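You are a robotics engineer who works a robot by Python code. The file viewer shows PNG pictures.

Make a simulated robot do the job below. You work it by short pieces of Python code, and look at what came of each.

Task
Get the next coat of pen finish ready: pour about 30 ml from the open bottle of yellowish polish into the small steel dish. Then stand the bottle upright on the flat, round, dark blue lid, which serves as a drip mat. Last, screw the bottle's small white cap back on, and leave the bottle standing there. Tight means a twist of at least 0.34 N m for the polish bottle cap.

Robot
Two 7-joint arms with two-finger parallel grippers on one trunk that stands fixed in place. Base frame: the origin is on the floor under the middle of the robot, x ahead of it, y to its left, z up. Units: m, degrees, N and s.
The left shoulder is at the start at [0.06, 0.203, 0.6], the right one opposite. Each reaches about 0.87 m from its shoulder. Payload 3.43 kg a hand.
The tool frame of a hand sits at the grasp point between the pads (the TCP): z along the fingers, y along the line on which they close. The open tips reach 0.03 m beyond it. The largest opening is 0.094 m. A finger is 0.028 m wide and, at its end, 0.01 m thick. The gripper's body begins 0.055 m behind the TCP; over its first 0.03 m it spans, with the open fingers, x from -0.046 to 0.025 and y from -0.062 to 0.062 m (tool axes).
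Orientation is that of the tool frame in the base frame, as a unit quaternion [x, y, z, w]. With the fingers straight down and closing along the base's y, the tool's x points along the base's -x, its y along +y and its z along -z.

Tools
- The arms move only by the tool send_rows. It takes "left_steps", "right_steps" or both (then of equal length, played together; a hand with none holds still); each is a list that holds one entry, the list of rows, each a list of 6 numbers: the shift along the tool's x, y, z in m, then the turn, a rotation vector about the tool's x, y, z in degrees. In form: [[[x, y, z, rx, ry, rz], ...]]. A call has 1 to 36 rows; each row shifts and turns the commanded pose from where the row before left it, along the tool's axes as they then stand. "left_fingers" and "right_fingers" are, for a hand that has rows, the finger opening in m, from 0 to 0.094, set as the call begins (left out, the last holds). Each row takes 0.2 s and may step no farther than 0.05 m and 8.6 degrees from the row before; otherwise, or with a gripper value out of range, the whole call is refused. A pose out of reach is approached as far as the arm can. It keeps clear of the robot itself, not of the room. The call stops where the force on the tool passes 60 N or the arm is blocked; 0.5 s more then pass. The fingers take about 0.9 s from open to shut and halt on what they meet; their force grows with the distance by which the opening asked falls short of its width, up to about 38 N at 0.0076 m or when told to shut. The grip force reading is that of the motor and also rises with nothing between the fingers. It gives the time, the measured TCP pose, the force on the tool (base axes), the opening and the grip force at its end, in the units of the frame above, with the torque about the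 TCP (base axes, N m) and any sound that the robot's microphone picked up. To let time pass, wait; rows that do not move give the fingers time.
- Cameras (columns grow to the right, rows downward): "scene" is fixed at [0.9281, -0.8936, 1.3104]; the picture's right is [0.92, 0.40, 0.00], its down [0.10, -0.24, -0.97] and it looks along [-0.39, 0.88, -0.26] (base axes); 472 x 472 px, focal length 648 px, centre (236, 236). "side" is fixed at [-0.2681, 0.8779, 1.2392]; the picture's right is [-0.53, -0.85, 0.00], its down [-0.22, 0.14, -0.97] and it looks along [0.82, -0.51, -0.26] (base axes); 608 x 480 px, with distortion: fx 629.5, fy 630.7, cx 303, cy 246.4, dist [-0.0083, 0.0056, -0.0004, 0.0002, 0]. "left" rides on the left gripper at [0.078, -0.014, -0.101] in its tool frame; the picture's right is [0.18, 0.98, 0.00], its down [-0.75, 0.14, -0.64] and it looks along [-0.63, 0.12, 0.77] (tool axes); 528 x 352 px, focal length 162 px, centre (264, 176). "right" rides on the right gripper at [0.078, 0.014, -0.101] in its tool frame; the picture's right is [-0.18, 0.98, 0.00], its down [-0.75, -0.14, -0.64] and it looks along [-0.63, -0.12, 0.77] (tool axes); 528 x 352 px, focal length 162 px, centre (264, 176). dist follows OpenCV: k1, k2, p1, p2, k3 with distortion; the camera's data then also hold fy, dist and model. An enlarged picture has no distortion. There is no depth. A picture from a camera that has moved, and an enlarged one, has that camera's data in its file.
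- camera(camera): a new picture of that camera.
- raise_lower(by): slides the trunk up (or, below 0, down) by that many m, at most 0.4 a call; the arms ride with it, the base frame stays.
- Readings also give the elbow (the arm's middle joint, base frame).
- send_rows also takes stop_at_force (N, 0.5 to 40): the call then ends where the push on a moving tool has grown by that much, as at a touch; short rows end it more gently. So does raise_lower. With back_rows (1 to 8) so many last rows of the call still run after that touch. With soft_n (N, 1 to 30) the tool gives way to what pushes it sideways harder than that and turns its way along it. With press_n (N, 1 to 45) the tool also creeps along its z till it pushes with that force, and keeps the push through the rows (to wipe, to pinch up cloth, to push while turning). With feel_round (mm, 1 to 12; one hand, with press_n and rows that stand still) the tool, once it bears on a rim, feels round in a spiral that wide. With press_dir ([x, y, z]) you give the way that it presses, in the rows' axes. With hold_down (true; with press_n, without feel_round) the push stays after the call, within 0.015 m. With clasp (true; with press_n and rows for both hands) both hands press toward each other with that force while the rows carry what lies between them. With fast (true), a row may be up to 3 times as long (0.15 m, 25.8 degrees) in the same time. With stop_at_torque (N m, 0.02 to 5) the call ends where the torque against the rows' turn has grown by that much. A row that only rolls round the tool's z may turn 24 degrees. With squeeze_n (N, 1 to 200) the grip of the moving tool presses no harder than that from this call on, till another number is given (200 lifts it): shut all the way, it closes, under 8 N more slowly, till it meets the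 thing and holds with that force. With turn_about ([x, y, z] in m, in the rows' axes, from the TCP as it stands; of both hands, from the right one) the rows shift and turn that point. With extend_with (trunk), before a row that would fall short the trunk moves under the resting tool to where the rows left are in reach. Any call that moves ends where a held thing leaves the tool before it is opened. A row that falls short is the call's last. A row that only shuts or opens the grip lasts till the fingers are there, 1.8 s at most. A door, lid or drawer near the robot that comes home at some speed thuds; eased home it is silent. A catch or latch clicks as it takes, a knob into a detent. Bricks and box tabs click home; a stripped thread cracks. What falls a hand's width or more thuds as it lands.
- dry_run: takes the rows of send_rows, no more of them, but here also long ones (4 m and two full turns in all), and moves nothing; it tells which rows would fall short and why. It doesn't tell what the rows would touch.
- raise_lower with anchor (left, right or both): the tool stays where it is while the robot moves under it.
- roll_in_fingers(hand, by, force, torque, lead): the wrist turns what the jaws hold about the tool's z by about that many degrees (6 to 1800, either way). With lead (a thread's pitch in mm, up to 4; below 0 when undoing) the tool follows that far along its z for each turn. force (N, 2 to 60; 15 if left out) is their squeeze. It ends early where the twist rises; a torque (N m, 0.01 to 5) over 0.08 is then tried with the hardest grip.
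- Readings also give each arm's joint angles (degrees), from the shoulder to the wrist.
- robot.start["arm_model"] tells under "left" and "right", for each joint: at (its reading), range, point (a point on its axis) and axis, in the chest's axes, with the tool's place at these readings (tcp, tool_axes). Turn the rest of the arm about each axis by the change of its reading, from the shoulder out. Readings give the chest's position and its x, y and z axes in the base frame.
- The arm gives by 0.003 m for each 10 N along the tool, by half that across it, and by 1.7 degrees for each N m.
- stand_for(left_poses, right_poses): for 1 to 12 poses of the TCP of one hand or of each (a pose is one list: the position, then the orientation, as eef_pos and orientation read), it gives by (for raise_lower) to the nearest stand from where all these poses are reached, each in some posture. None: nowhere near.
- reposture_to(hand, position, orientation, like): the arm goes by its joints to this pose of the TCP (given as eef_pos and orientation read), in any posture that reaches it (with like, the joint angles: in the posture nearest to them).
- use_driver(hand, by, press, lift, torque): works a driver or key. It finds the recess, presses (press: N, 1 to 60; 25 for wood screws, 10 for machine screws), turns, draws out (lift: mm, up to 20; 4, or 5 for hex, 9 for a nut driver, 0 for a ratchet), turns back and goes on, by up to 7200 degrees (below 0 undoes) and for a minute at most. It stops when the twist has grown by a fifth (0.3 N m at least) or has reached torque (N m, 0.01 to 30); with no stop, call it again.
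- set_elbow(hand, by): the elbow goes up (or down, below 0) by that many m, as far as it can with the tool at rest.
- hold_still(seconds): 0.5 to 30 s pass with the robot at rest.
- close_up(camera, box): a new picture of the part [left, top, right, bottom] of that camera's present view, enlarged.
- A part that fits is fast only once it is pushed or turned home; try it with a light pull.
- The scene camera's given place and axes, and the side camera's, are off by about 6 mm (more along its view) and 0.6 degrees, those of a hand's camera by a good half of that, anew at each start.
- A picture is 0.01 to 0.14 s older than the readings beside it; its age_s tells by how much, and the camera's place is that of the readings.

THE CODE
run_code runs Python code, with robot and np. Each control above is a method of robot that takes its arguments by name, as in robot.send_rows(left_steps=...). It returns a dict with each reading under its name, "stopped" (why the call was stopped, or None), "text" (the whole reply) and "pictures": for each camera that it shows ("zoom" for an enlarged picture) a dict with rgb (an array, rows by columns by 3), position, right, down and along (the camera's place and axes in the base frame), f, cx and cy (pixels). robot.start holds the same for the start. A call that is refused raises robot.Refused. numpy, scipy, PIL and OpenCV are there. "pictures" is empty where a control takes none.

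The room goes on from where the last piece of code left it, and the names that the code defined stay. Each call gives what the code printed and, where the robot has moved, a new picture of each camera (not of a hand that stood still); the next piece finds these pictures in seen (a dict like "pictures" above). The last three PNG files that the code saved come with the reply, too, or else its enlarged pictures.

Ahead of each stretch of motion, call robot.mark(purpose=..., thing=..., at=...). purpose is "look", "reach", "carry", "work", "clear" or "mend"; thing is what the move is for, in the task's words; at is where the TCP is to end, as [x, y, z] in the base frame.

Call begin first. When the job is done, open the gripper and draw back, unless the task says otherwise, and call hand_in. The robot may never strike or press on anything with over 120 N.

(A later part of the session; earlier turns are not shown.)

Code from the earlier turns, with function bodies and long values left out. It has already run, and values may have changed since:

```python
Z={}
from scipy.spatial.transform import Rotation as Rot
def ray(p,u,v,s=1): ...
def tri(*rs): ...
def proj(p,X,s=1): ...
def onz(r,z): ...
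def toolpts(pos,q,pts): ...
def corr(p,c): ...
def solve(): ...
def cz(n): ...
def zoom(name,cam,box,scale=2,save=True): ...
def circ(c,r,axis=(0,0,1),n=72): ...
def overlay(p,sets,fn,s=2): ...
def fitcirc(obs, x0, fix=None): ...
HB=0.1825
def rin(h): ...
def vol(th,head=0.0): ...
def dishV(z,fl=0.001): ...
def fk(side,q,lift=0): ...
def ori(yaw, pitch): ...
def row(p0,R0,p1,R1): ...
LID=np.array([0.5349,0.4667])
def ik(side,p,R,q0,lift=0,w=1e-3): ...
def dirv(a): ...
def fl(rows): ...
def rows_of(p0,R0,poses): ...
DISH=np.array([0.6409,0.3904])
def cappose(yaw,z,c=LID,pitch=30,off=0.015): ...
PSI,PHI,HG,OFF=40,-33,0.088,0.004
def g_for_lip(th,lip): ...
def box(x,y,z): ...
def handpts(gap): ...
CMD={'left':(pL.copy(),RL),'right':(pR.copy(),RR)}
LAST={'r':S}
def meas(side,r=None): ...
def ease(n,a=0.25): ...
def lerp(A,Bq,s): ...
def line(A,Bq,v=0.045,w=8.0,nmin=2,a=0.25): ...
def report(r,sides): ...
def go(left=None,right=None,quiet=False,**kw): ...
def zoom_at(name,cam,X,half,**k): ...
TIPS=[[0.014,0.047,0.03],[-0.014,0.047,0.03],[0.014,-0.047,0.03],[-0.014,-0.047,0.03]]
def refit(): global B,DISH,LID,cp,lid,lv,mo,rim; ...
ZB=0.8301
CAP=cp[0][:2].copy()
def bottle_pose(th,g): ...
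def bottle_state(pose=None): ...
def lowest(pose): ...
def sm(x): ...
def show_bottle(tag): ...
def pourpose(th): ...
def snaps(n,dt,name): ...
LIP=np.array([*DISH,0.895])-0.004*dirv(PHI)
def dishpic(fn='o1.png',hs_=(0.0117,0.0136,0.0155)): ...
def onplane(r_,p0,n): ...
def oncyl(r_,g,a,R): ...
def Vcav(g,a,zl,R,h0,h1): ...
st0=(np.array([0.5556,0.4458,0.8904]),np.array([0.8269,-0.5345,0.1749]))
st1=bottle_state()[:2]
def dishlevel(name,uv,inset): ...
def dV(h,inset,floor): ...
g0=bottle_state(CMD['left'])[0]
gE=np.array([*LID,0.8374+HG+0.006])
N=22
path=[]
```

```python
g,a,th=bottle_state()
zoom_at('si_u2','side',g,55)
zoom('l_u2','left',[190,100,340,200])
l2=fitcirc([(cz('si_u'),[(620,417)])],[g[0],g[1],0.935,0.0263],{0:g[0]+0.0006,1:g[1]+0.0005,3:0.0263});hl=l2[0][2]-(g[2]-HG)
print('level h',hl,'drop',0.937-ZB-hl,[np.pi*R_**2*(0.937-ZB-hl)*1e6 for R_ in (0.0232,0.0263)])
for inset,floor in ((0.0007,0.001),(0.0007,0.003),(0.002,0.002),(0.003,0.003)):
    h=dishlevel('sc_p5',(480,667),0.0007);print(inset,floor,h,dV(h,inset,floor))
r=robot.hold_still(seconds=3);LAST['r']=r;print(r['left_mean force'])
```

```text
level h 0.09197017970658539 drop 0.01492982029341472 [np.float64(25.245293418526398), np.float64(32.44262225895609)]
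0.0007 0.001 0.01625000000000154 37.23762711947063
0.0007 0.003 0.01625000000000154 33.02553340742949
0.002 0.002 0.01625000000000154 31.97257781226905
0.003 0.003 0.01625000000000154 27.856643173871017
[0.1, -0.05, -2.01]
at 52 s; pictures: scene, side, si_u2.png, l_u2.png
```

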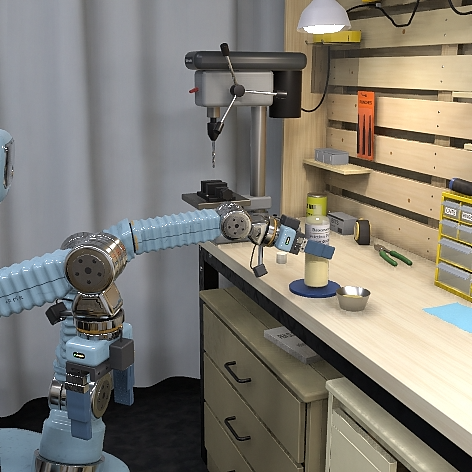

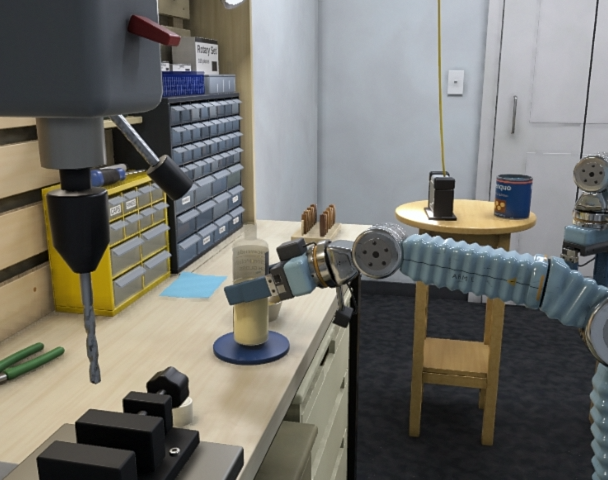

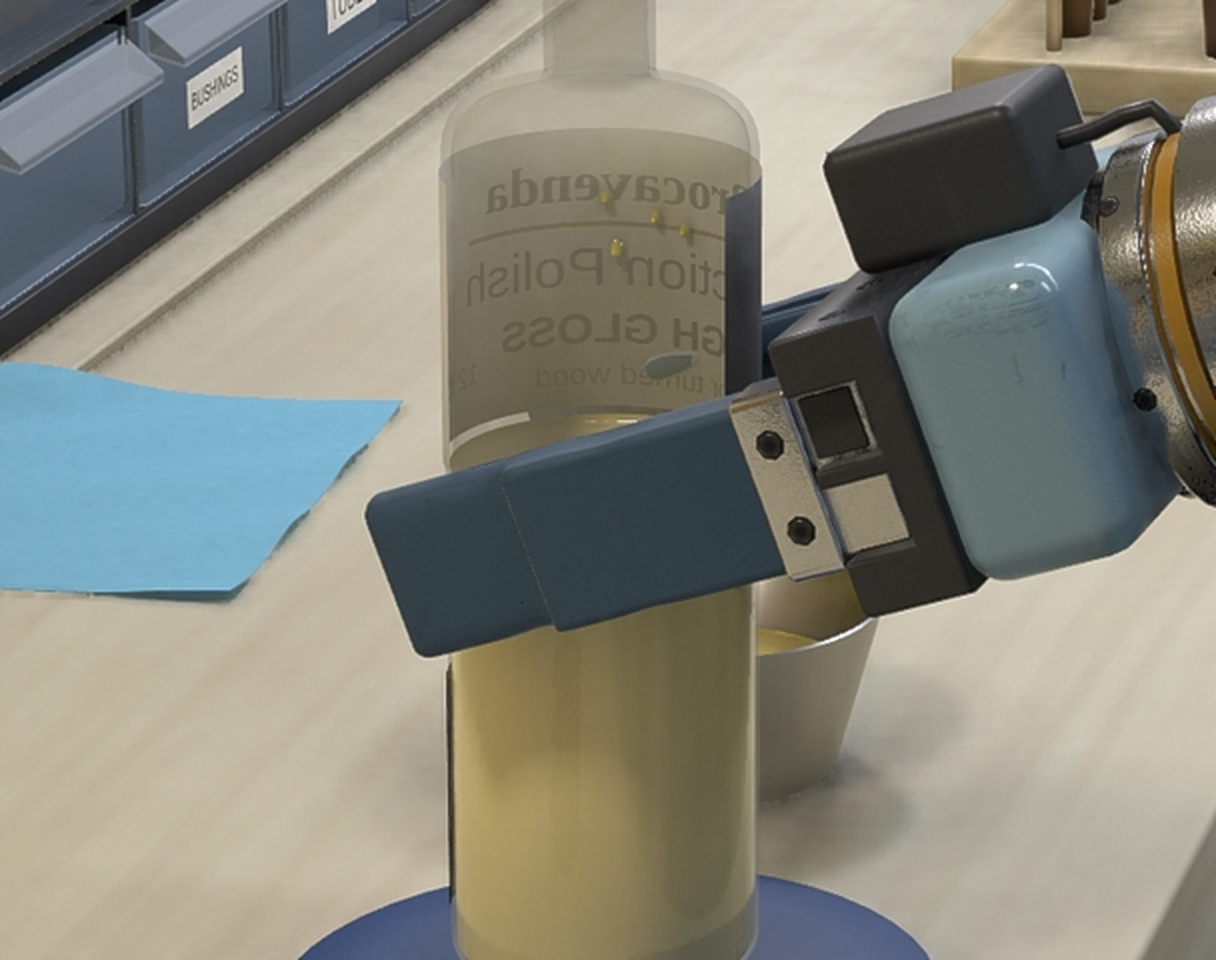

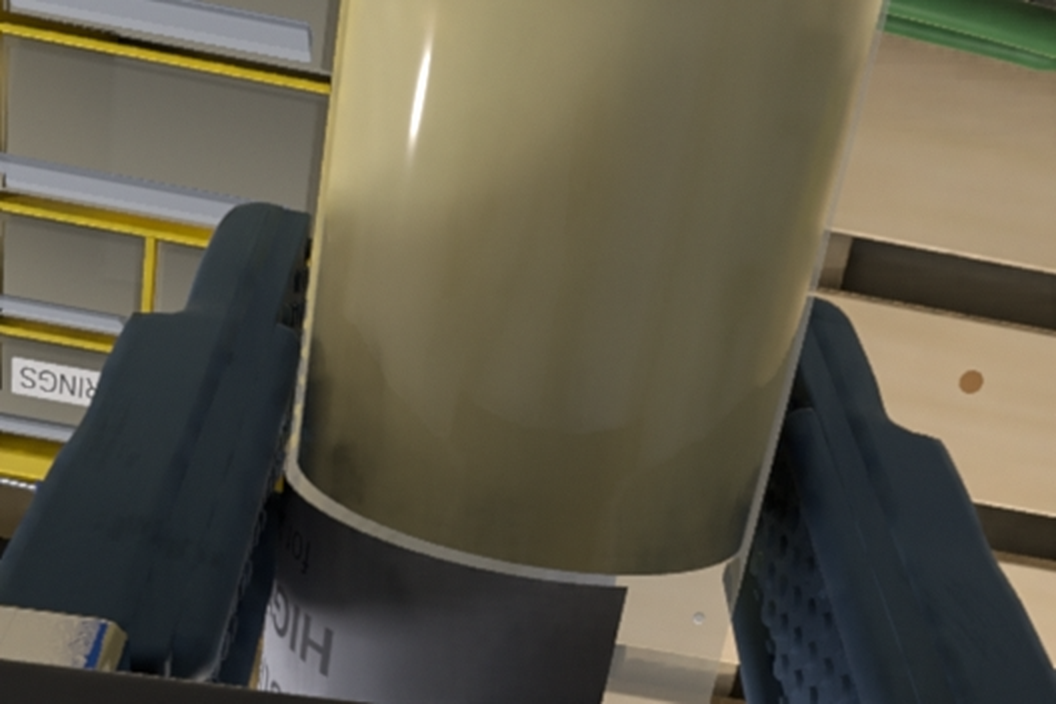

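```python
p0,R0_=CMD['left']
R1=Rot.from_rotvec(np.radians(1.0)*dirv(130))*R0_
path=[lerp((p0,R0_),(p0-[0,0,0.004],R1),s) for s in (0.5,1)]+[(p0-[0,0,0.004+0.0008*i],R1) for i in range(1,9)]
r=go(left=path,stop_at_force=3.5)
print(r['text']);print(bottle_state())
```

```text
t 54.3 stopped stopped in row 9 (left hand): the force on the tool changed by as much as was asked; the commanded pose now lies on the row's line, as far along as the tool got trunk [-0.155, 0.095] {}
left [0.5343 0.462  0.9277] err mm [0. 0. 0.] deg [0. 0. 0.] F [0.5, 0.4, -0.5] M [-0.06, -0.03, 0.05] gap 0.0575 19.8 q [102.5, -33.6, 61.9, 86.2, 10.2, 26.8, 4.8] elbow [0.13, 0.1496, 0.9342]
time_s: 54.3
left_eef_pos: [0.5343, 0.462, 0.9277]
left_orientation: [-0.285, 0.772, 0.194, 0.534]
left_wrist_force: [0.5, 0.4, -0.5]
left_moment: [-0.06, -0.03, 0.05]
left_finger_gap: 0.0575
left_gripper_force: 19.8
left_joint angles: [102.5, -33.6, 61.9, 86.2, 10.2, 26.8, 4.8]
left_elbow: [0.13, 0.1496, 0.9342]
right_eef_pos: [0.4249, -0.203, 0.8597]
right_orientation: [0.0, 1.0, 0.0, 0.0]
right_wrist_force: [-0.7, 0.1, 0.1]
right_moment: [0.0, 0.0, -0.02]
right_finger_gap: 0.0939
right_gripper_force: 0.1
right_joint angles: [-22.0, 8.7, 2.1, 68.7, -19.8, 109.6, 18.5]
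right_elbow: [0.1411, -0.2861, 0.9256]
left joints allow a turn about the tool's z of: [220.0, -200.0]
trunk travel left (down, up): [-0.155, 0.095]
chest position: [0.0054, 0.0032, 0.6002]
chest axes: [[1.0, -0.0001, -0.0083], [0.0001, 1.0, -0.0047], [0.0083, 0.0047, 1.0]]
stopped in row 9 (left hand): the force on the tool changed by as much as was asked; the commanded pose now lies on the row's line, as far along as the tool got
(array([0.5366, 0.4655, 0.9253]), array([0.0101, 0.0109, 0.9999]), np.float64(0.852530892394084))
at 54 s; pictures: scene, left, side
```

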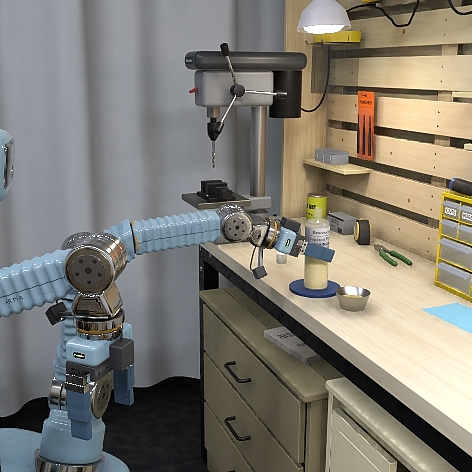

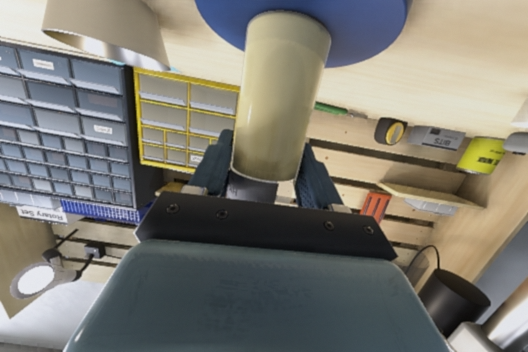

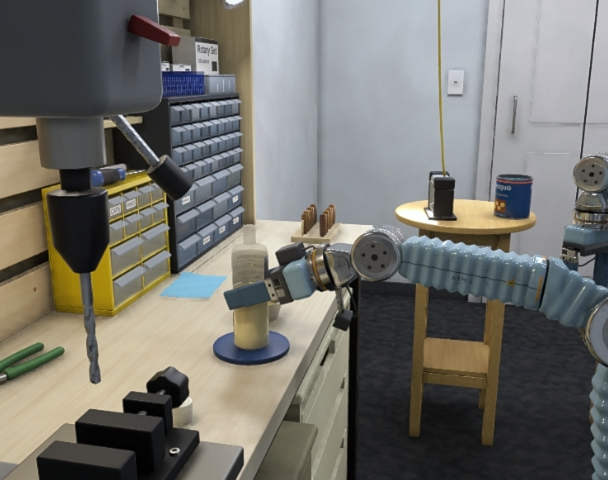

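```python
CMD['left']=(np.array([p0[0],p0[1],0.9277]),R1)
def cappose(yaw,z,c,pitch=30,off=0.017):
    R=ori(yaw,pitch); return np.array([c[0],c[1],z])-R.apply([0,0,off]),R
def bez(P,s):
    P=[np.array(p) for p in P]
    while len(P)>1: P=[a_+(b_-a_)*s for a_,b_ in zip(P[:-1],P[1:])]
    return P[0]
cg=cappose(45,0.8525,CAP); cpre=(cg[0]-cg[1].apply([0,0,0.035])+[0,0,0.015],cg[1])
A=CMD['left']; ctrl=[A[0],A[0]-0.10*dirv(40),A[0]-0.13*dirv(40)+[0,0,0.01],cpre[0]-0.06*dirv(45)+[0,0,0.03],cpre[0]]
path=[(bez(ctrl,s),lerp(A,cpre,s)[1]) for s in ease(15,0.2)]
def fingclear(pose,c,gap):
    pts=np.array([[x,y,z] for x in (-.014,.014) for y in (-gap/2-0.014,-gap/2,gap/2,gap/2+0.014) for z in np.linspace(-0.05,0.03,17)])
    X=pose[0]+pose[1].apply(pts); return np.linalg.norm(X[:,:2]-c,axis=1).min()-0.027
print([round(float(fingclear(p,LID,0.09)),3) for p in path], max(np.linalg.norm(r_[:3]) for r_ in rows_of(*A,path)))
assert min(fingclear(p,LID,0.09) for p in path)>0.009
robot.mark(purpose='clear',thing='bottle of polish',at=A[0].tolist())
r=go(left=[A],left_fingers=0.09)
robot.mark(purpose='reach',thing="the bottle's small white cap",at=cg[0].tolist())
r=go(left=path)
p=zoom('l_c','left',[174,40,354,160],save=False)
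overlay(p,[circ([*CAP,z],0.0136,n=24) for z in (0.83,0.855)]+[toolpts(r['left_eef_pos'],r['left_orientation'],np.array(TIPS)*[1,r['left_finger_gap']/0.094,1])],'o1.png')
zoom_at('sc_b2','scene',[*LID,0.925],46);zoom_at('si_b2','side',[*LID,0.925],70)
```

```text
[0.017, 0.017, 0.019, 0.026, 0.032, 0.037, 0.041, 0.046, 0.058, 0.077, 0.099, 0.119, 0.131, 0.135, 0.135] 0.03314079093921796
t 55.1 stopped None trunk [-0.155, 0.095] {}
left [0.5343 0.4616 0.9279] err mm [ 0.4 -1.   0.2] deg [-0.12 -0.07  0.11] F [0.4, 0.6, 0.9] M [-0.01, 0.02, 0.03] gap 0.0904 0.1 q [102.5, -33.6, 61.9, 86.1, 10.3, 27.0, 4.9] elbow [0.1305, 0.1469, 0.9348]
t 58.6 stopped None trunk [-0.155, 0.095] {}
left [0.3638 0.6056 0.893 ] err mm [ 1.   0.4 -0.5] deg [ 0.09  0.02 -0.  ] F [-0.4, -0.4, -0.1] M [0.05, 0.0, -0.01] gap 0.0904 0.0 q [72.3, -22.7, 20.7, 92.0, 8.3, 33.6, -14.5] elbow [0.0425, 0.2227, 0.9453]
at 59 s; pictures: scene, left, side, o1.png, sc_b2.png, si_b2.png
```

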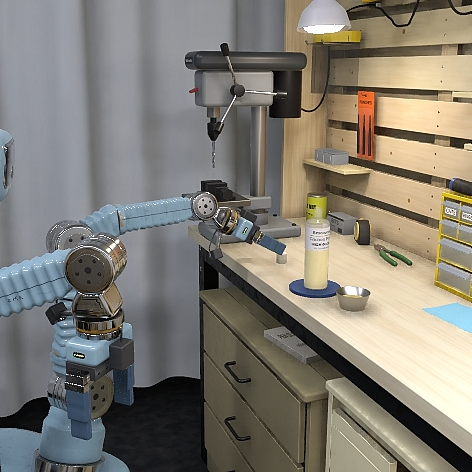

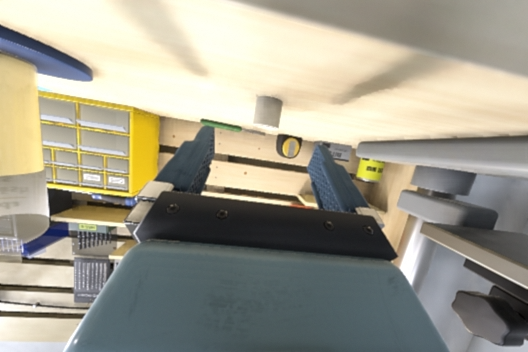

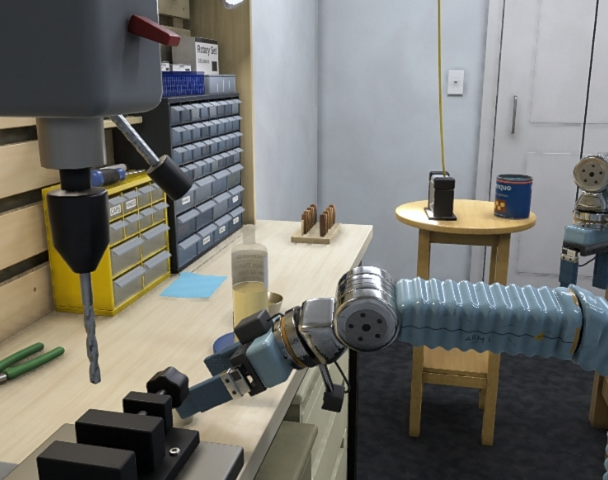

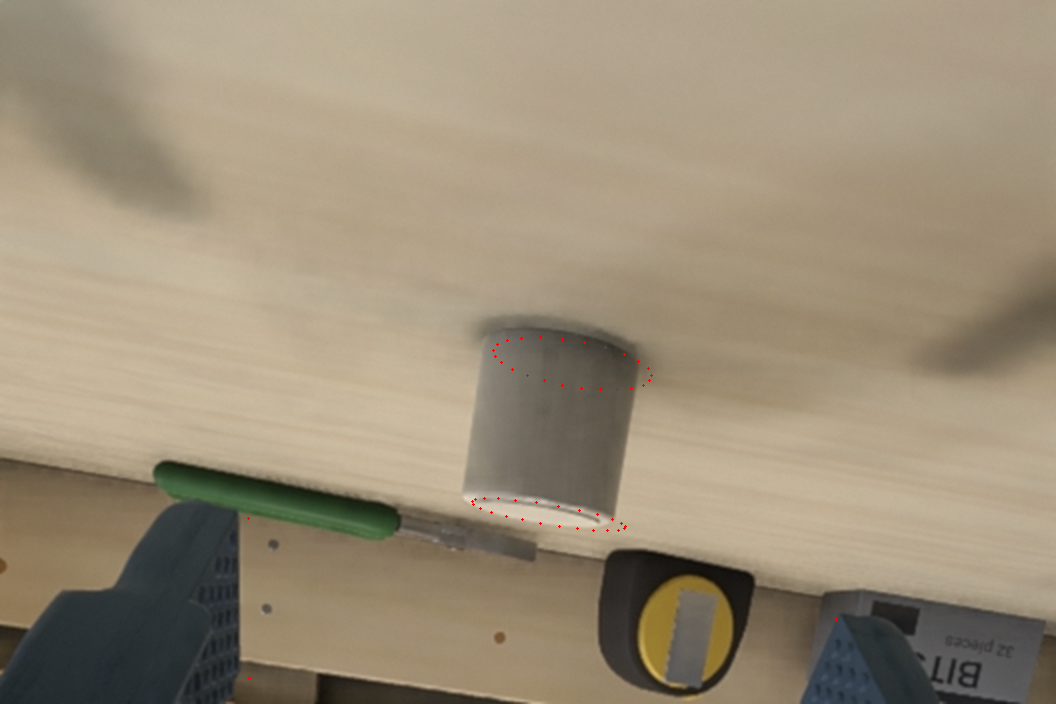

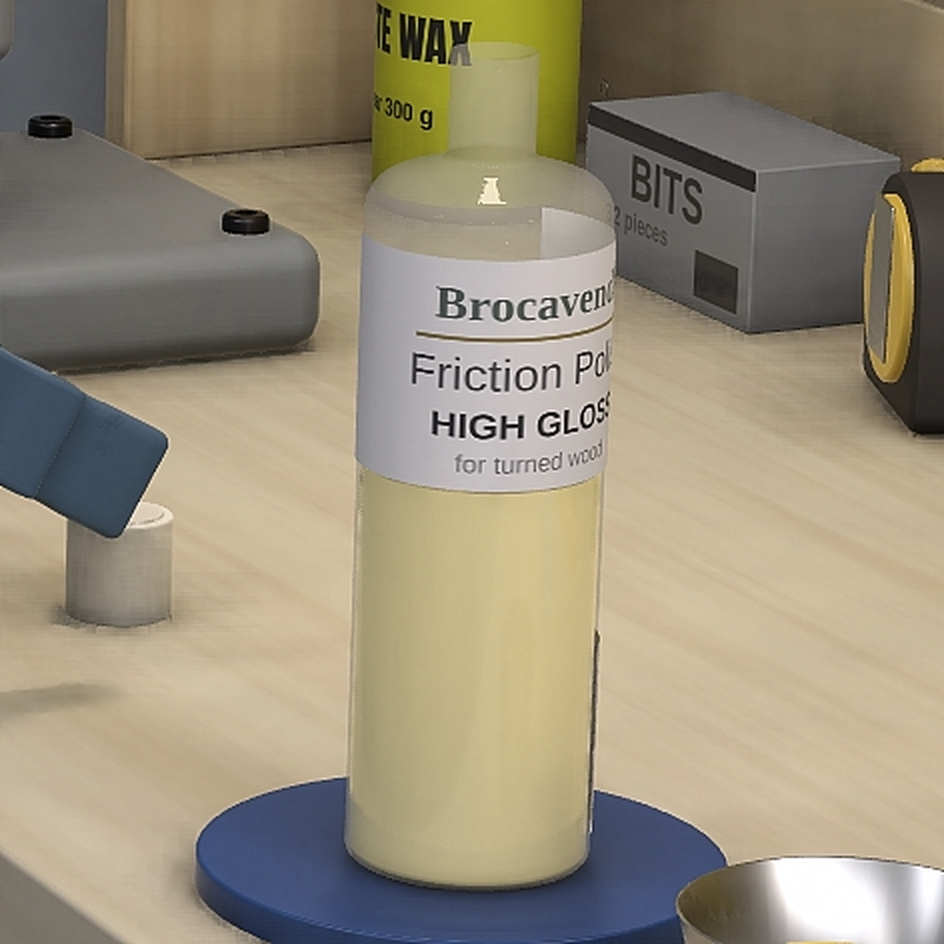

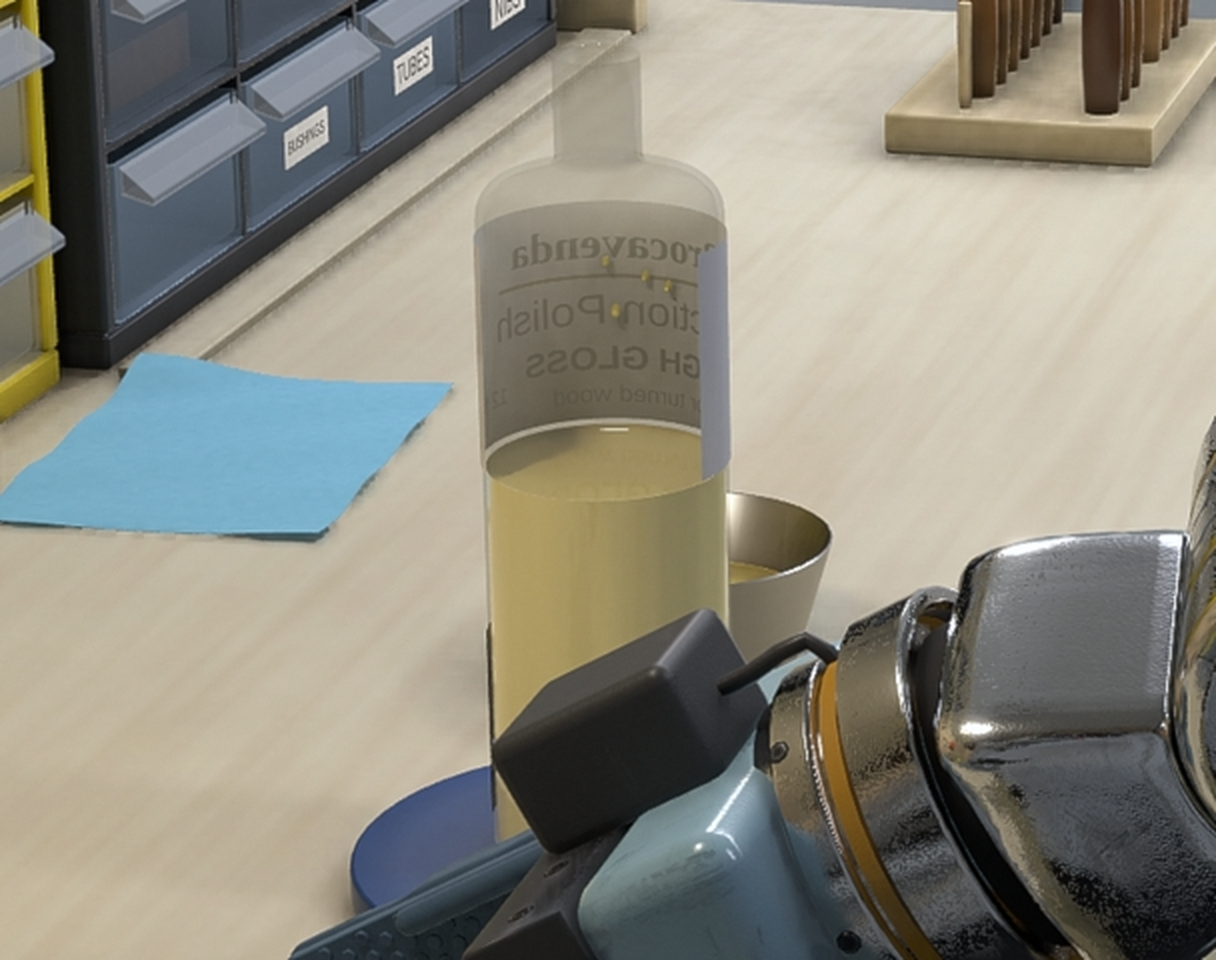

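```python
CAP=CAP+0.0007*dirv(-45)[:2]
cg=cappose(45,0.8525,CAP)
r=go(left=line(CMD['left'],cg,v=0.012),left_fingers=0.045)
r=go(left=[cg]*2,left_fingers=0.0,squeeze_n=25)
cg_meas=meas('left')
p=zoom('l_c2','left',[204,90,324,170])
zoom_at('sc_c2','scene',[*CAP,0.85],25);zoom_at('si_c2','side',[*CAP,0.86],40)
```

```text
t 60.3 stopped None trunk [-0.155, 0.095] {}
left [0.386  0.6257 0.8598] err mm [ 1.3 -0.4 -1.2] deg [-0.12  0.   -0.14] F [0.5, 0.8, -0.5] M [0.04, 0.01, 0.0] gap 0.0455 0.2 q [74.5, -18.1, 24.3, 93.0, 5.7, 28.3, -12.5] elbow [0.0532, 0.2461, 0.94]
t 61.8 stopped None trunk [-0.155, 0.095] {}
left [0.3862 0.6238 0.8608] err mm [ 1.5 -2.3 -0.2] deg [-0.06 -0.04  0.04] F [-0.4, -0.6, 3.4] M [-0.02, -0.03, 0.0] gap 0.0256 22.8 q [74.4, -18.3, 24.2, 93.1, 5.7, 28.1, -12.3] elbow [0.0535, 0.2453, 0.9407]
at 62 s; pictures: scene, left, side, l_c2.png, sc_c2.png, si_c2.png
```

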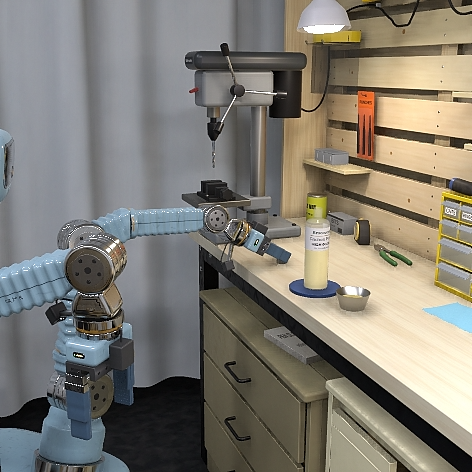

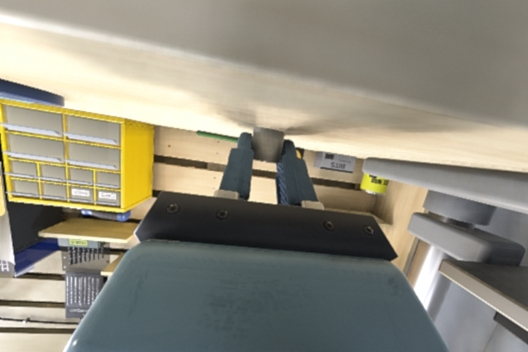

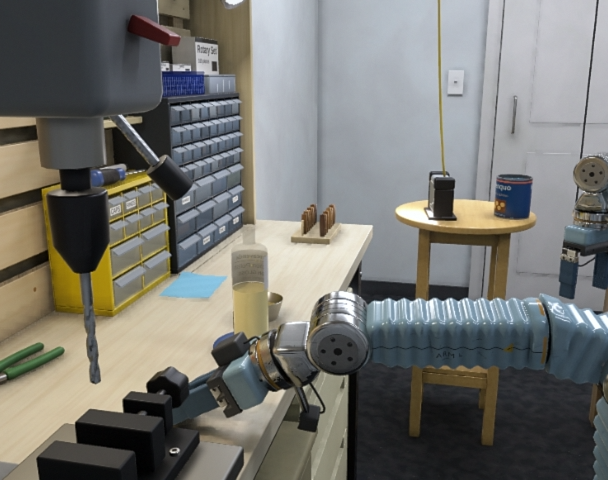

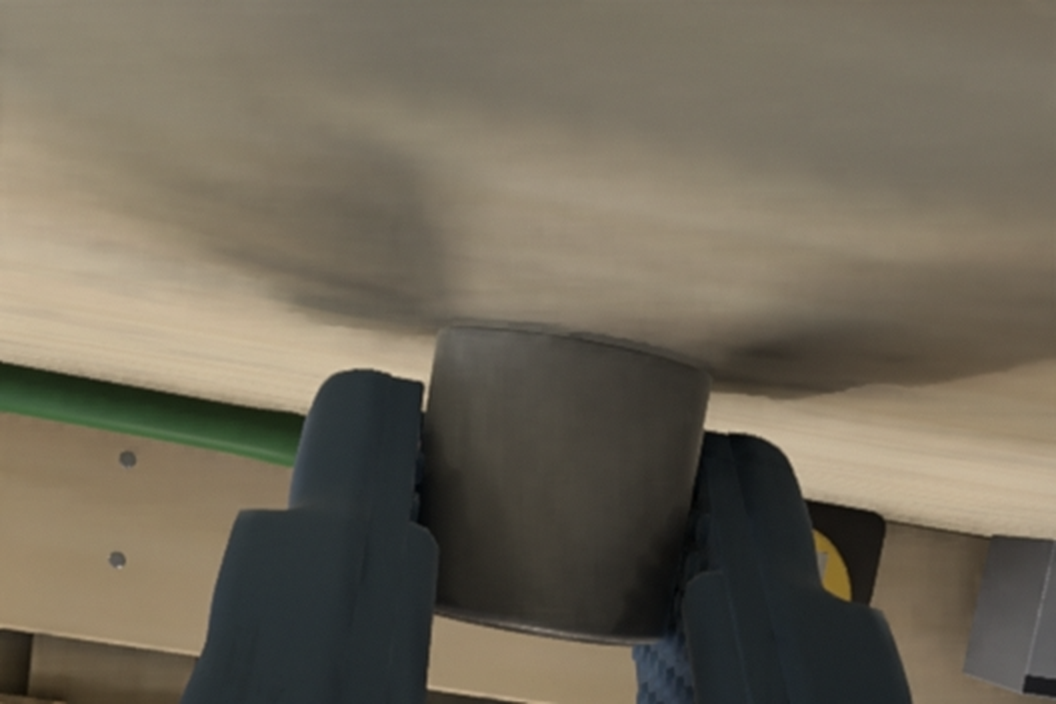

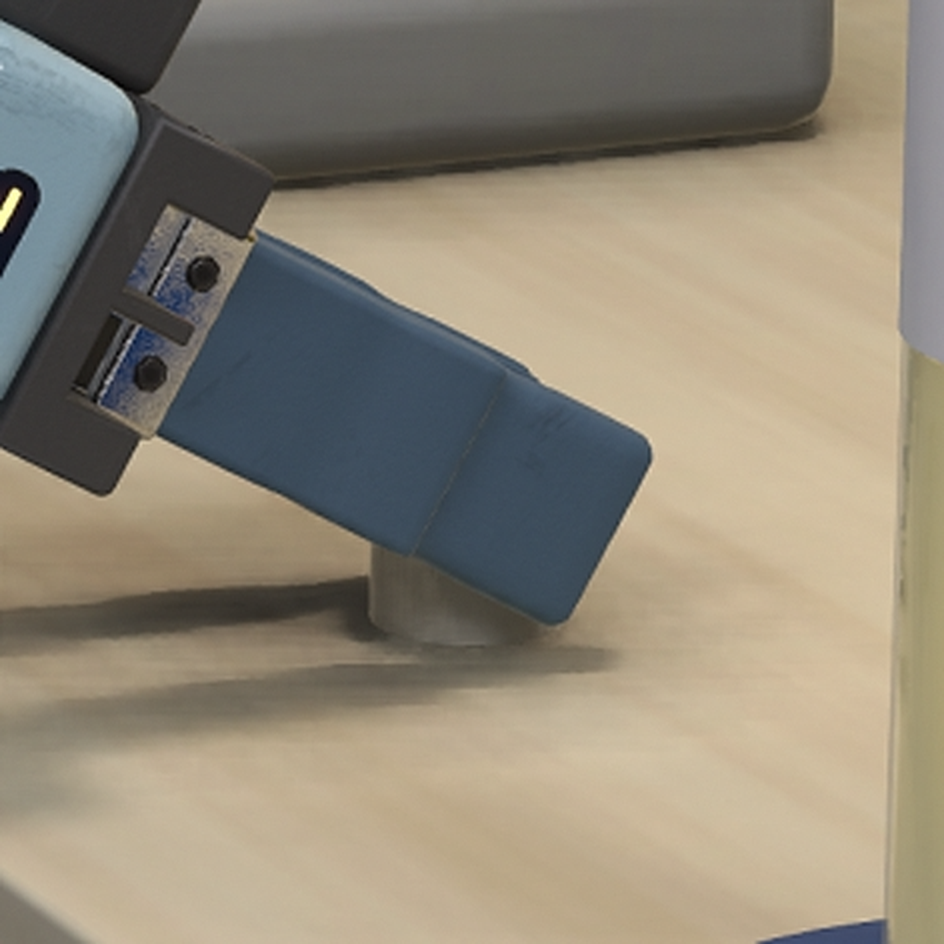

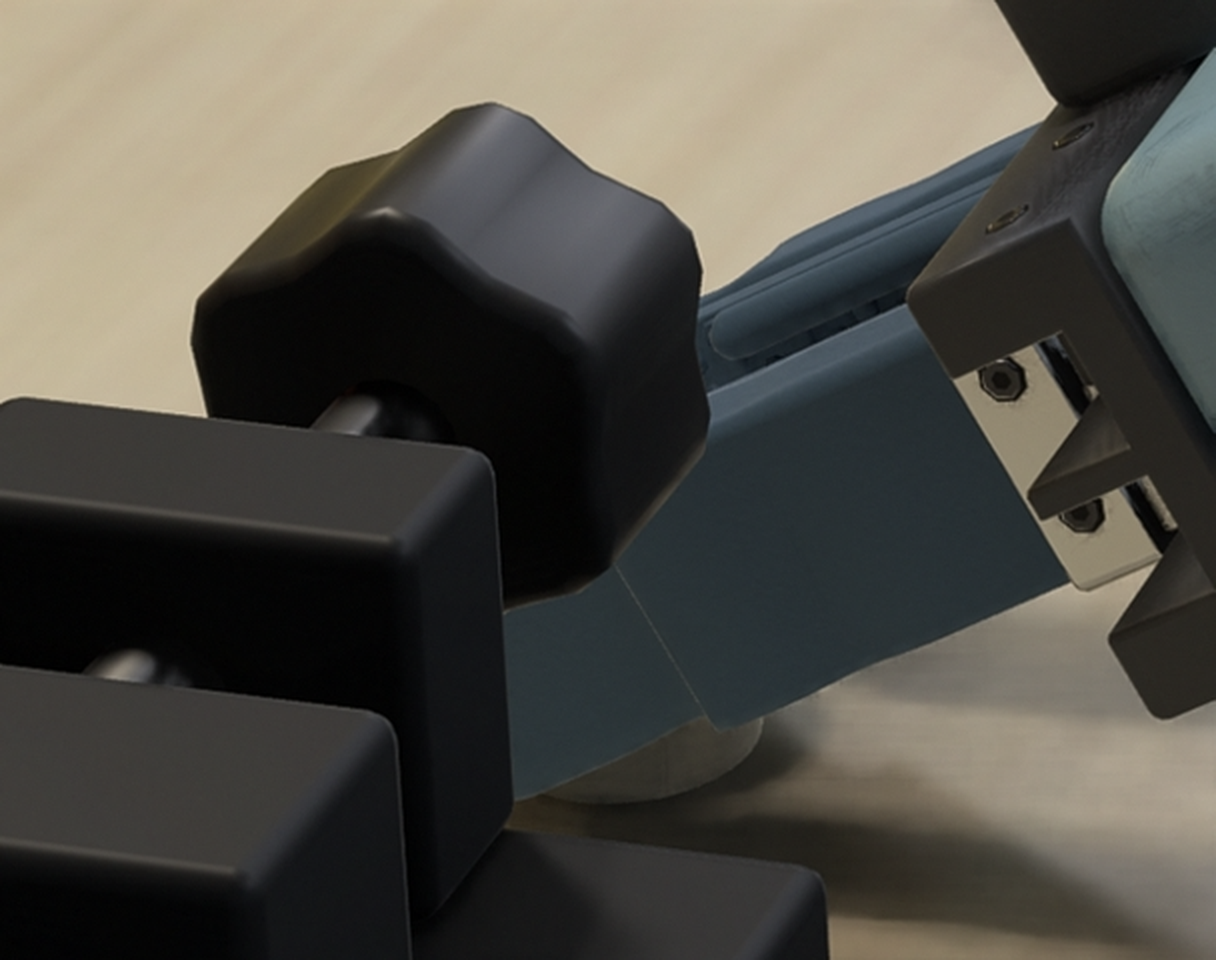

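```python
cb=fitcirc([(cz('sc_c2'),[(370,612),(460,646),(400,638)]),(cz('si_c2'),[(763,730),(620,803),(720,779)])],[*CAP,ZB,0.0136],{2:ZB,3:0.0136});print('cap now',cb)
cT=cg_meas[1].inv().apply(cb[0][:3]-cg_meas[0]);print('cap bottom in tool',cT,'nominal',cg[1].inv().apply(np.array([*CAP,ZB])-cg[0]))
b2=fitcirc([(cz('sc_b2'),[(451,50),(540,52),(496,42)]),(cz('si_b2'),[(552,56),(639,50)])],[*LID,1.02,0.0096]);print('mouth',b2)
b3=fitcirc([(cz('sc_b2'),[(346,840),(589,848)]),(cz('si_b2'),[])],[*b2[0][:2],0.841,0.027],{1:b2[0][1],2:0.841});print('foot',b3)
l3=fitcirc([(cz('si_b2'),[(487,468),(620,423),(600,500)])],[*b2[0][:2],0.93,0.0263],{0:b2[0][0],1:b2[0][1]});print('level',l3,0.937-ZB-(l3[0][2]-0.8374))
robot.mark(purpose='carry',thing="the bottle's small white cap, to the bottle's neck",at=cappose(75,1.035,LID)[0].tolist())
r=robot.raise_lower(by=0.09);LAST['r']=r
for s in CMD: CMD[s]=(CMD[s][0]+[0,0,0.09],CMD[s][1])
report(r,['left','right']);print(r['chest position'])
```

```text
cap now (array([0.396 , 0.6355, 0.8301, 0.0136]), array([-0.8, -1.4, -2.6,  1.9,  1. , -1.1]))
cap bottom in tool [0.019  0.0014 0.0285] nominal [ 0.0194 -0.      0.0282]
mouth (array([0.538 , 0.4658, 1.0204, 0.0096]), array([ 0.1,  0.2,  0.2, -0.3, -0.3]))
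foot (array([0.5378, 0.4658, 0.841 , 0.0269]), array([0., 0.]))
level (array([0.538 , 0.4658, 0.9288, 0.0264]), array([-0.3,  0.4,  0.5])) 0.015504404027458674
t 63.5 stopped None trunk [-0.245, 0.005] {}
left [0.386  0.6246 0.9503] err mm [ 1.3 -1.5 -0.7] deg [-0.11 -0.06  0.13] F [0.2, 0.0, 0.1] M [0.01, 0.03, 0.0] gap 0.0256 22.4 q [75.3, -18.5, 24.7, 93.3, 6.8, 28.1, -13.3] elbow [0.0548, 0.2475, 1.0339]
right [ 0.4253 -0.2013  0.9488] err mm [ 0.7  2.2 -0.9] deg [0. 0. 0.] F [0.6, 0.4, 0.2] M [-0.01, 0.04, 0.01] gap 0.0939 0.0 q [-22.2, 8.6, 1.7, 68.8, -19.7, 109.5, 18.4] elbow [0.1426, -0.282, 1.0165]
[0.006, 0.0042, 0.6897]
at 63 s; pictures: scene, right, left, side
```

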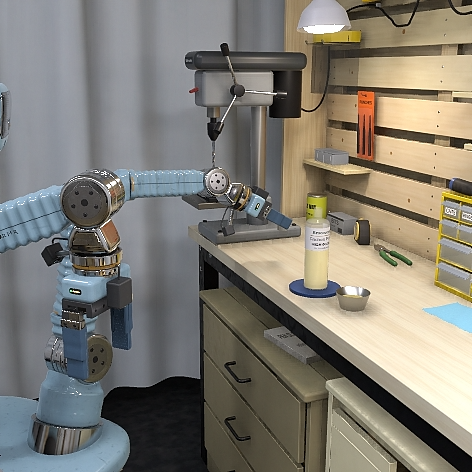

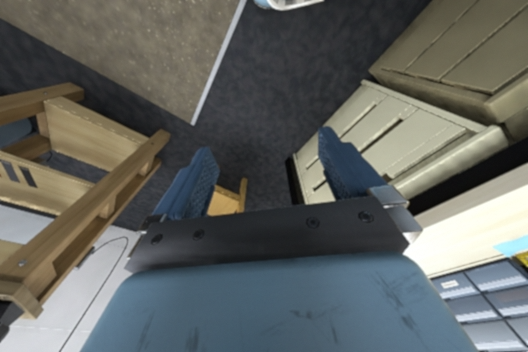

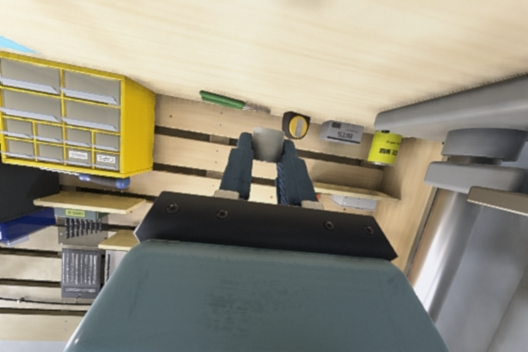

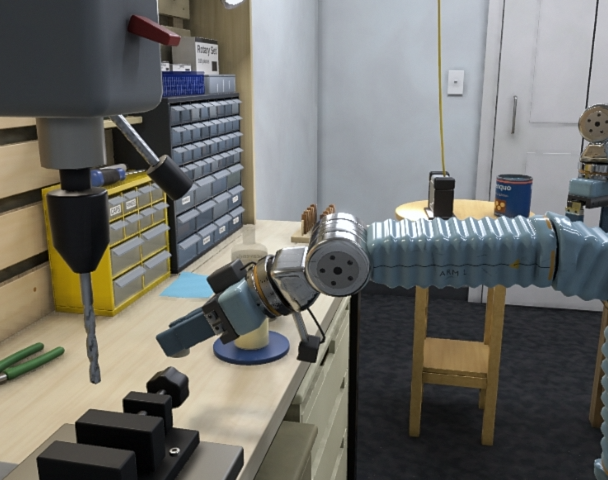

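```python
BT=np.array([0.5379,0.4658]); ZM=1.0204
DZ=0.8525-ZB   # grip point above the cap's lower rim
def capat(yaw,zb,c=None): return cappose(yaw,zb+DZ,BT if c is None else c)
Rr=ori(54.7,8); rg=(np.array([*BT,0.882])-Rr.apply([0,0,0.020]),Rr); rpre=(rg[0]-Rr.apply([0,0,0.06]),Rr)
Y0=78
N=24; A=CMD['left']; E=capat(Y0,ZM+0.010)
ctrl=[A[0],A[0]+[0,-0.01,0.11],E[0]+[-0.05,0.06,0.04],E[0]+[0,0,0.02],E[0]]
Lpath=[(bez(ctrl,s),lerp(A,E,s)[1]) for s in ease(N,0.25)]
A2=CMD['right']; ctrl2=[A2[0],A2[0]+[-0.03,0.2,0],rpre[0]-0.12*dirv(65)+[0,0,0.015],rpre[0]]
Rpath=[(bez(ctrl2,s),lerp(A2,rpre,sm(s/0.95)*0.5+0.5*s)[1]) for s in ease(N,0.25)]
rr=np.array(rows_of(*A2,Rpath));print(np.linalg.norm(rr[:,:3],axis=1).max(),np.linalg.norm(rr[:,3:],axis=1).max())
def benchclear(pose,gap=0.094):
    X=np.vstack([pose[0]+pose[1].apply(v) for v in handpts(gap).values()])
    return np.maximum((0.879-X[:,0]-X[:,1])/2**.5,X[:,2]-ZB).min()
print([round(float(benchclear(p)),3) for p in Rpath+[rg]])
print([(round(float(np.linalg.norm(p[0][:2]-BT)),3),round(float(p[0][2]-0.031),3)) for p in Lpath])
ex=[capat(Y0,ZM+0.01)]+[capat(y,ZM-0.012) for y in (78,88,70,50,30,10,-10,-25,-32,-40)]
print(robot.dry_run(left_steps=fl(rows_of(*A,Lpath+ex)),right_steps=fl(rows_of(*A2,Rpath+[rg]*len(ex))))['text'])
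```

```text
0.03896265510005891 6.858827548814501
[0.402, 0.398, 0.39, 0.38, 0.366, 0.343, 0.317, 0.289, 0.262, 0.234, 0.206, 0.178, 0.151, 0.125, 0.099, 0.076, 0.056, 0.047, 0.046, 0.046, 0.045, 0.045, 0.045, 0.045, 0.019]
[(0.222, 0.922), (0.221, 0.928), (0.219, 0.938), (0.215, 0.95), (0.209, 0.965), (0.198, 0.982), (0.183, 0.998), (0.166, 1.011), (0.148, 1.022), (0.129, 1.031), (0.11, 1.038), (0.091, 1.043), (0.073, 1.047), (0.056, 1.048), (0.041, 1.049), (0.028, 1.048), (0.018, 1.046), (0.012, 1.043), (0.012, 1.039), (0.013, 1.036), (0.014, 1.034), (0.015, 1.032), (0.015, 1.031), (0.015, 1.03)]
left hand would fall short: row 35 (row 35: the arm is stretched; short by 0.002 m and 6.0 degrees; no clear posture reaches the last pose from here; it does with the tool turned by [11.0, -10.0, 26.0] degrees about the base axes; with extend_with the robot looks for a place from which the rows are in reach)
at 63 s; pictures: scene, side
```

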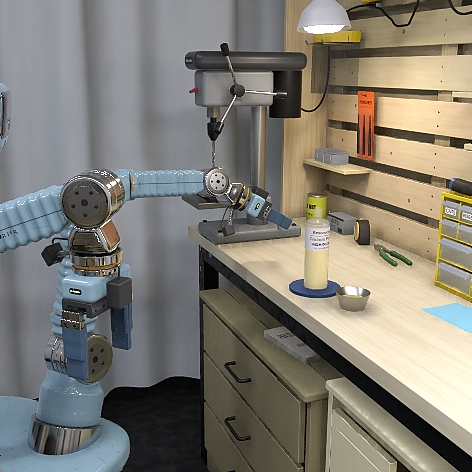

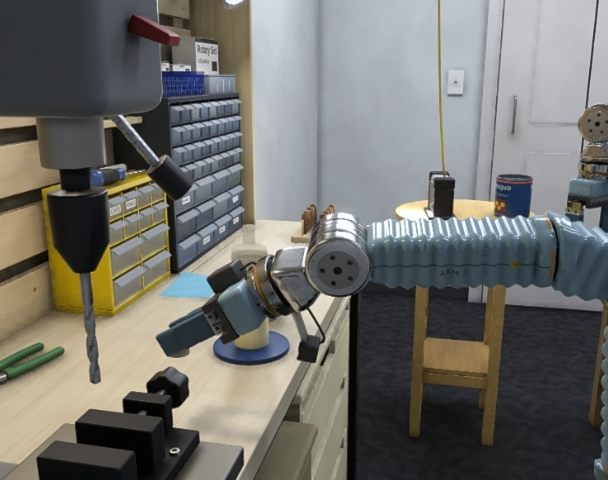

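```python
robot.mark(purpose='carry',thing="white cap to the bottle's neck, while the other hand reaches to hold the bottle",at=E[0].tolist())
r=go(left=Lpath,right=Rpath)
p=zoom('r_b','right',[144,60,384,220],save=False)
overlay(p,[circ([*BT,z],0.027,n=36) for z in (0.841,0.882)]+[toolpts(r['right_eef_pos'],r['right_orientation'],TIPS)],'o1.png')
zoom_at('sc_n','scene',[*BT,1.02],25);zoom_at('si_n','side',[*BT,1.02],35)
```

```text
t 71.5 stopped None trunk [-0.245, 0.005] {}
left [0.5365 0.4498 1.0614] err mm [ 1.7 -1.6  0.1] deg [-0.25  0.14 -0.22] F [-0.3, -0.4, -0.2] M [-0.01, -0.02, -0.04] gap 0.0256 22.6 q [-16.7, 24.8, -7.2, 37.9, -77.9, 95.2, 59.1] elbow [0.2309, 0.2606, 0.9835]
right [0.4903 0.4025 0.8923] err mm [-1.8  1.4 -0.8] deg [-0.3   0.24 -0.26] F [0.1, 0.6, 0.3] M [-0.03, 0.02, 0.0] gap 0.0939 0.1 q [-79.0, 54.9, -39.4, 70.6, -57.6, -11.8, 74.2] elbow [0.1393, 0.0087, 0.9519]
at 71 s; pictures: scene, right, left, side, o1.png, sc_n.png, si_n.png
```

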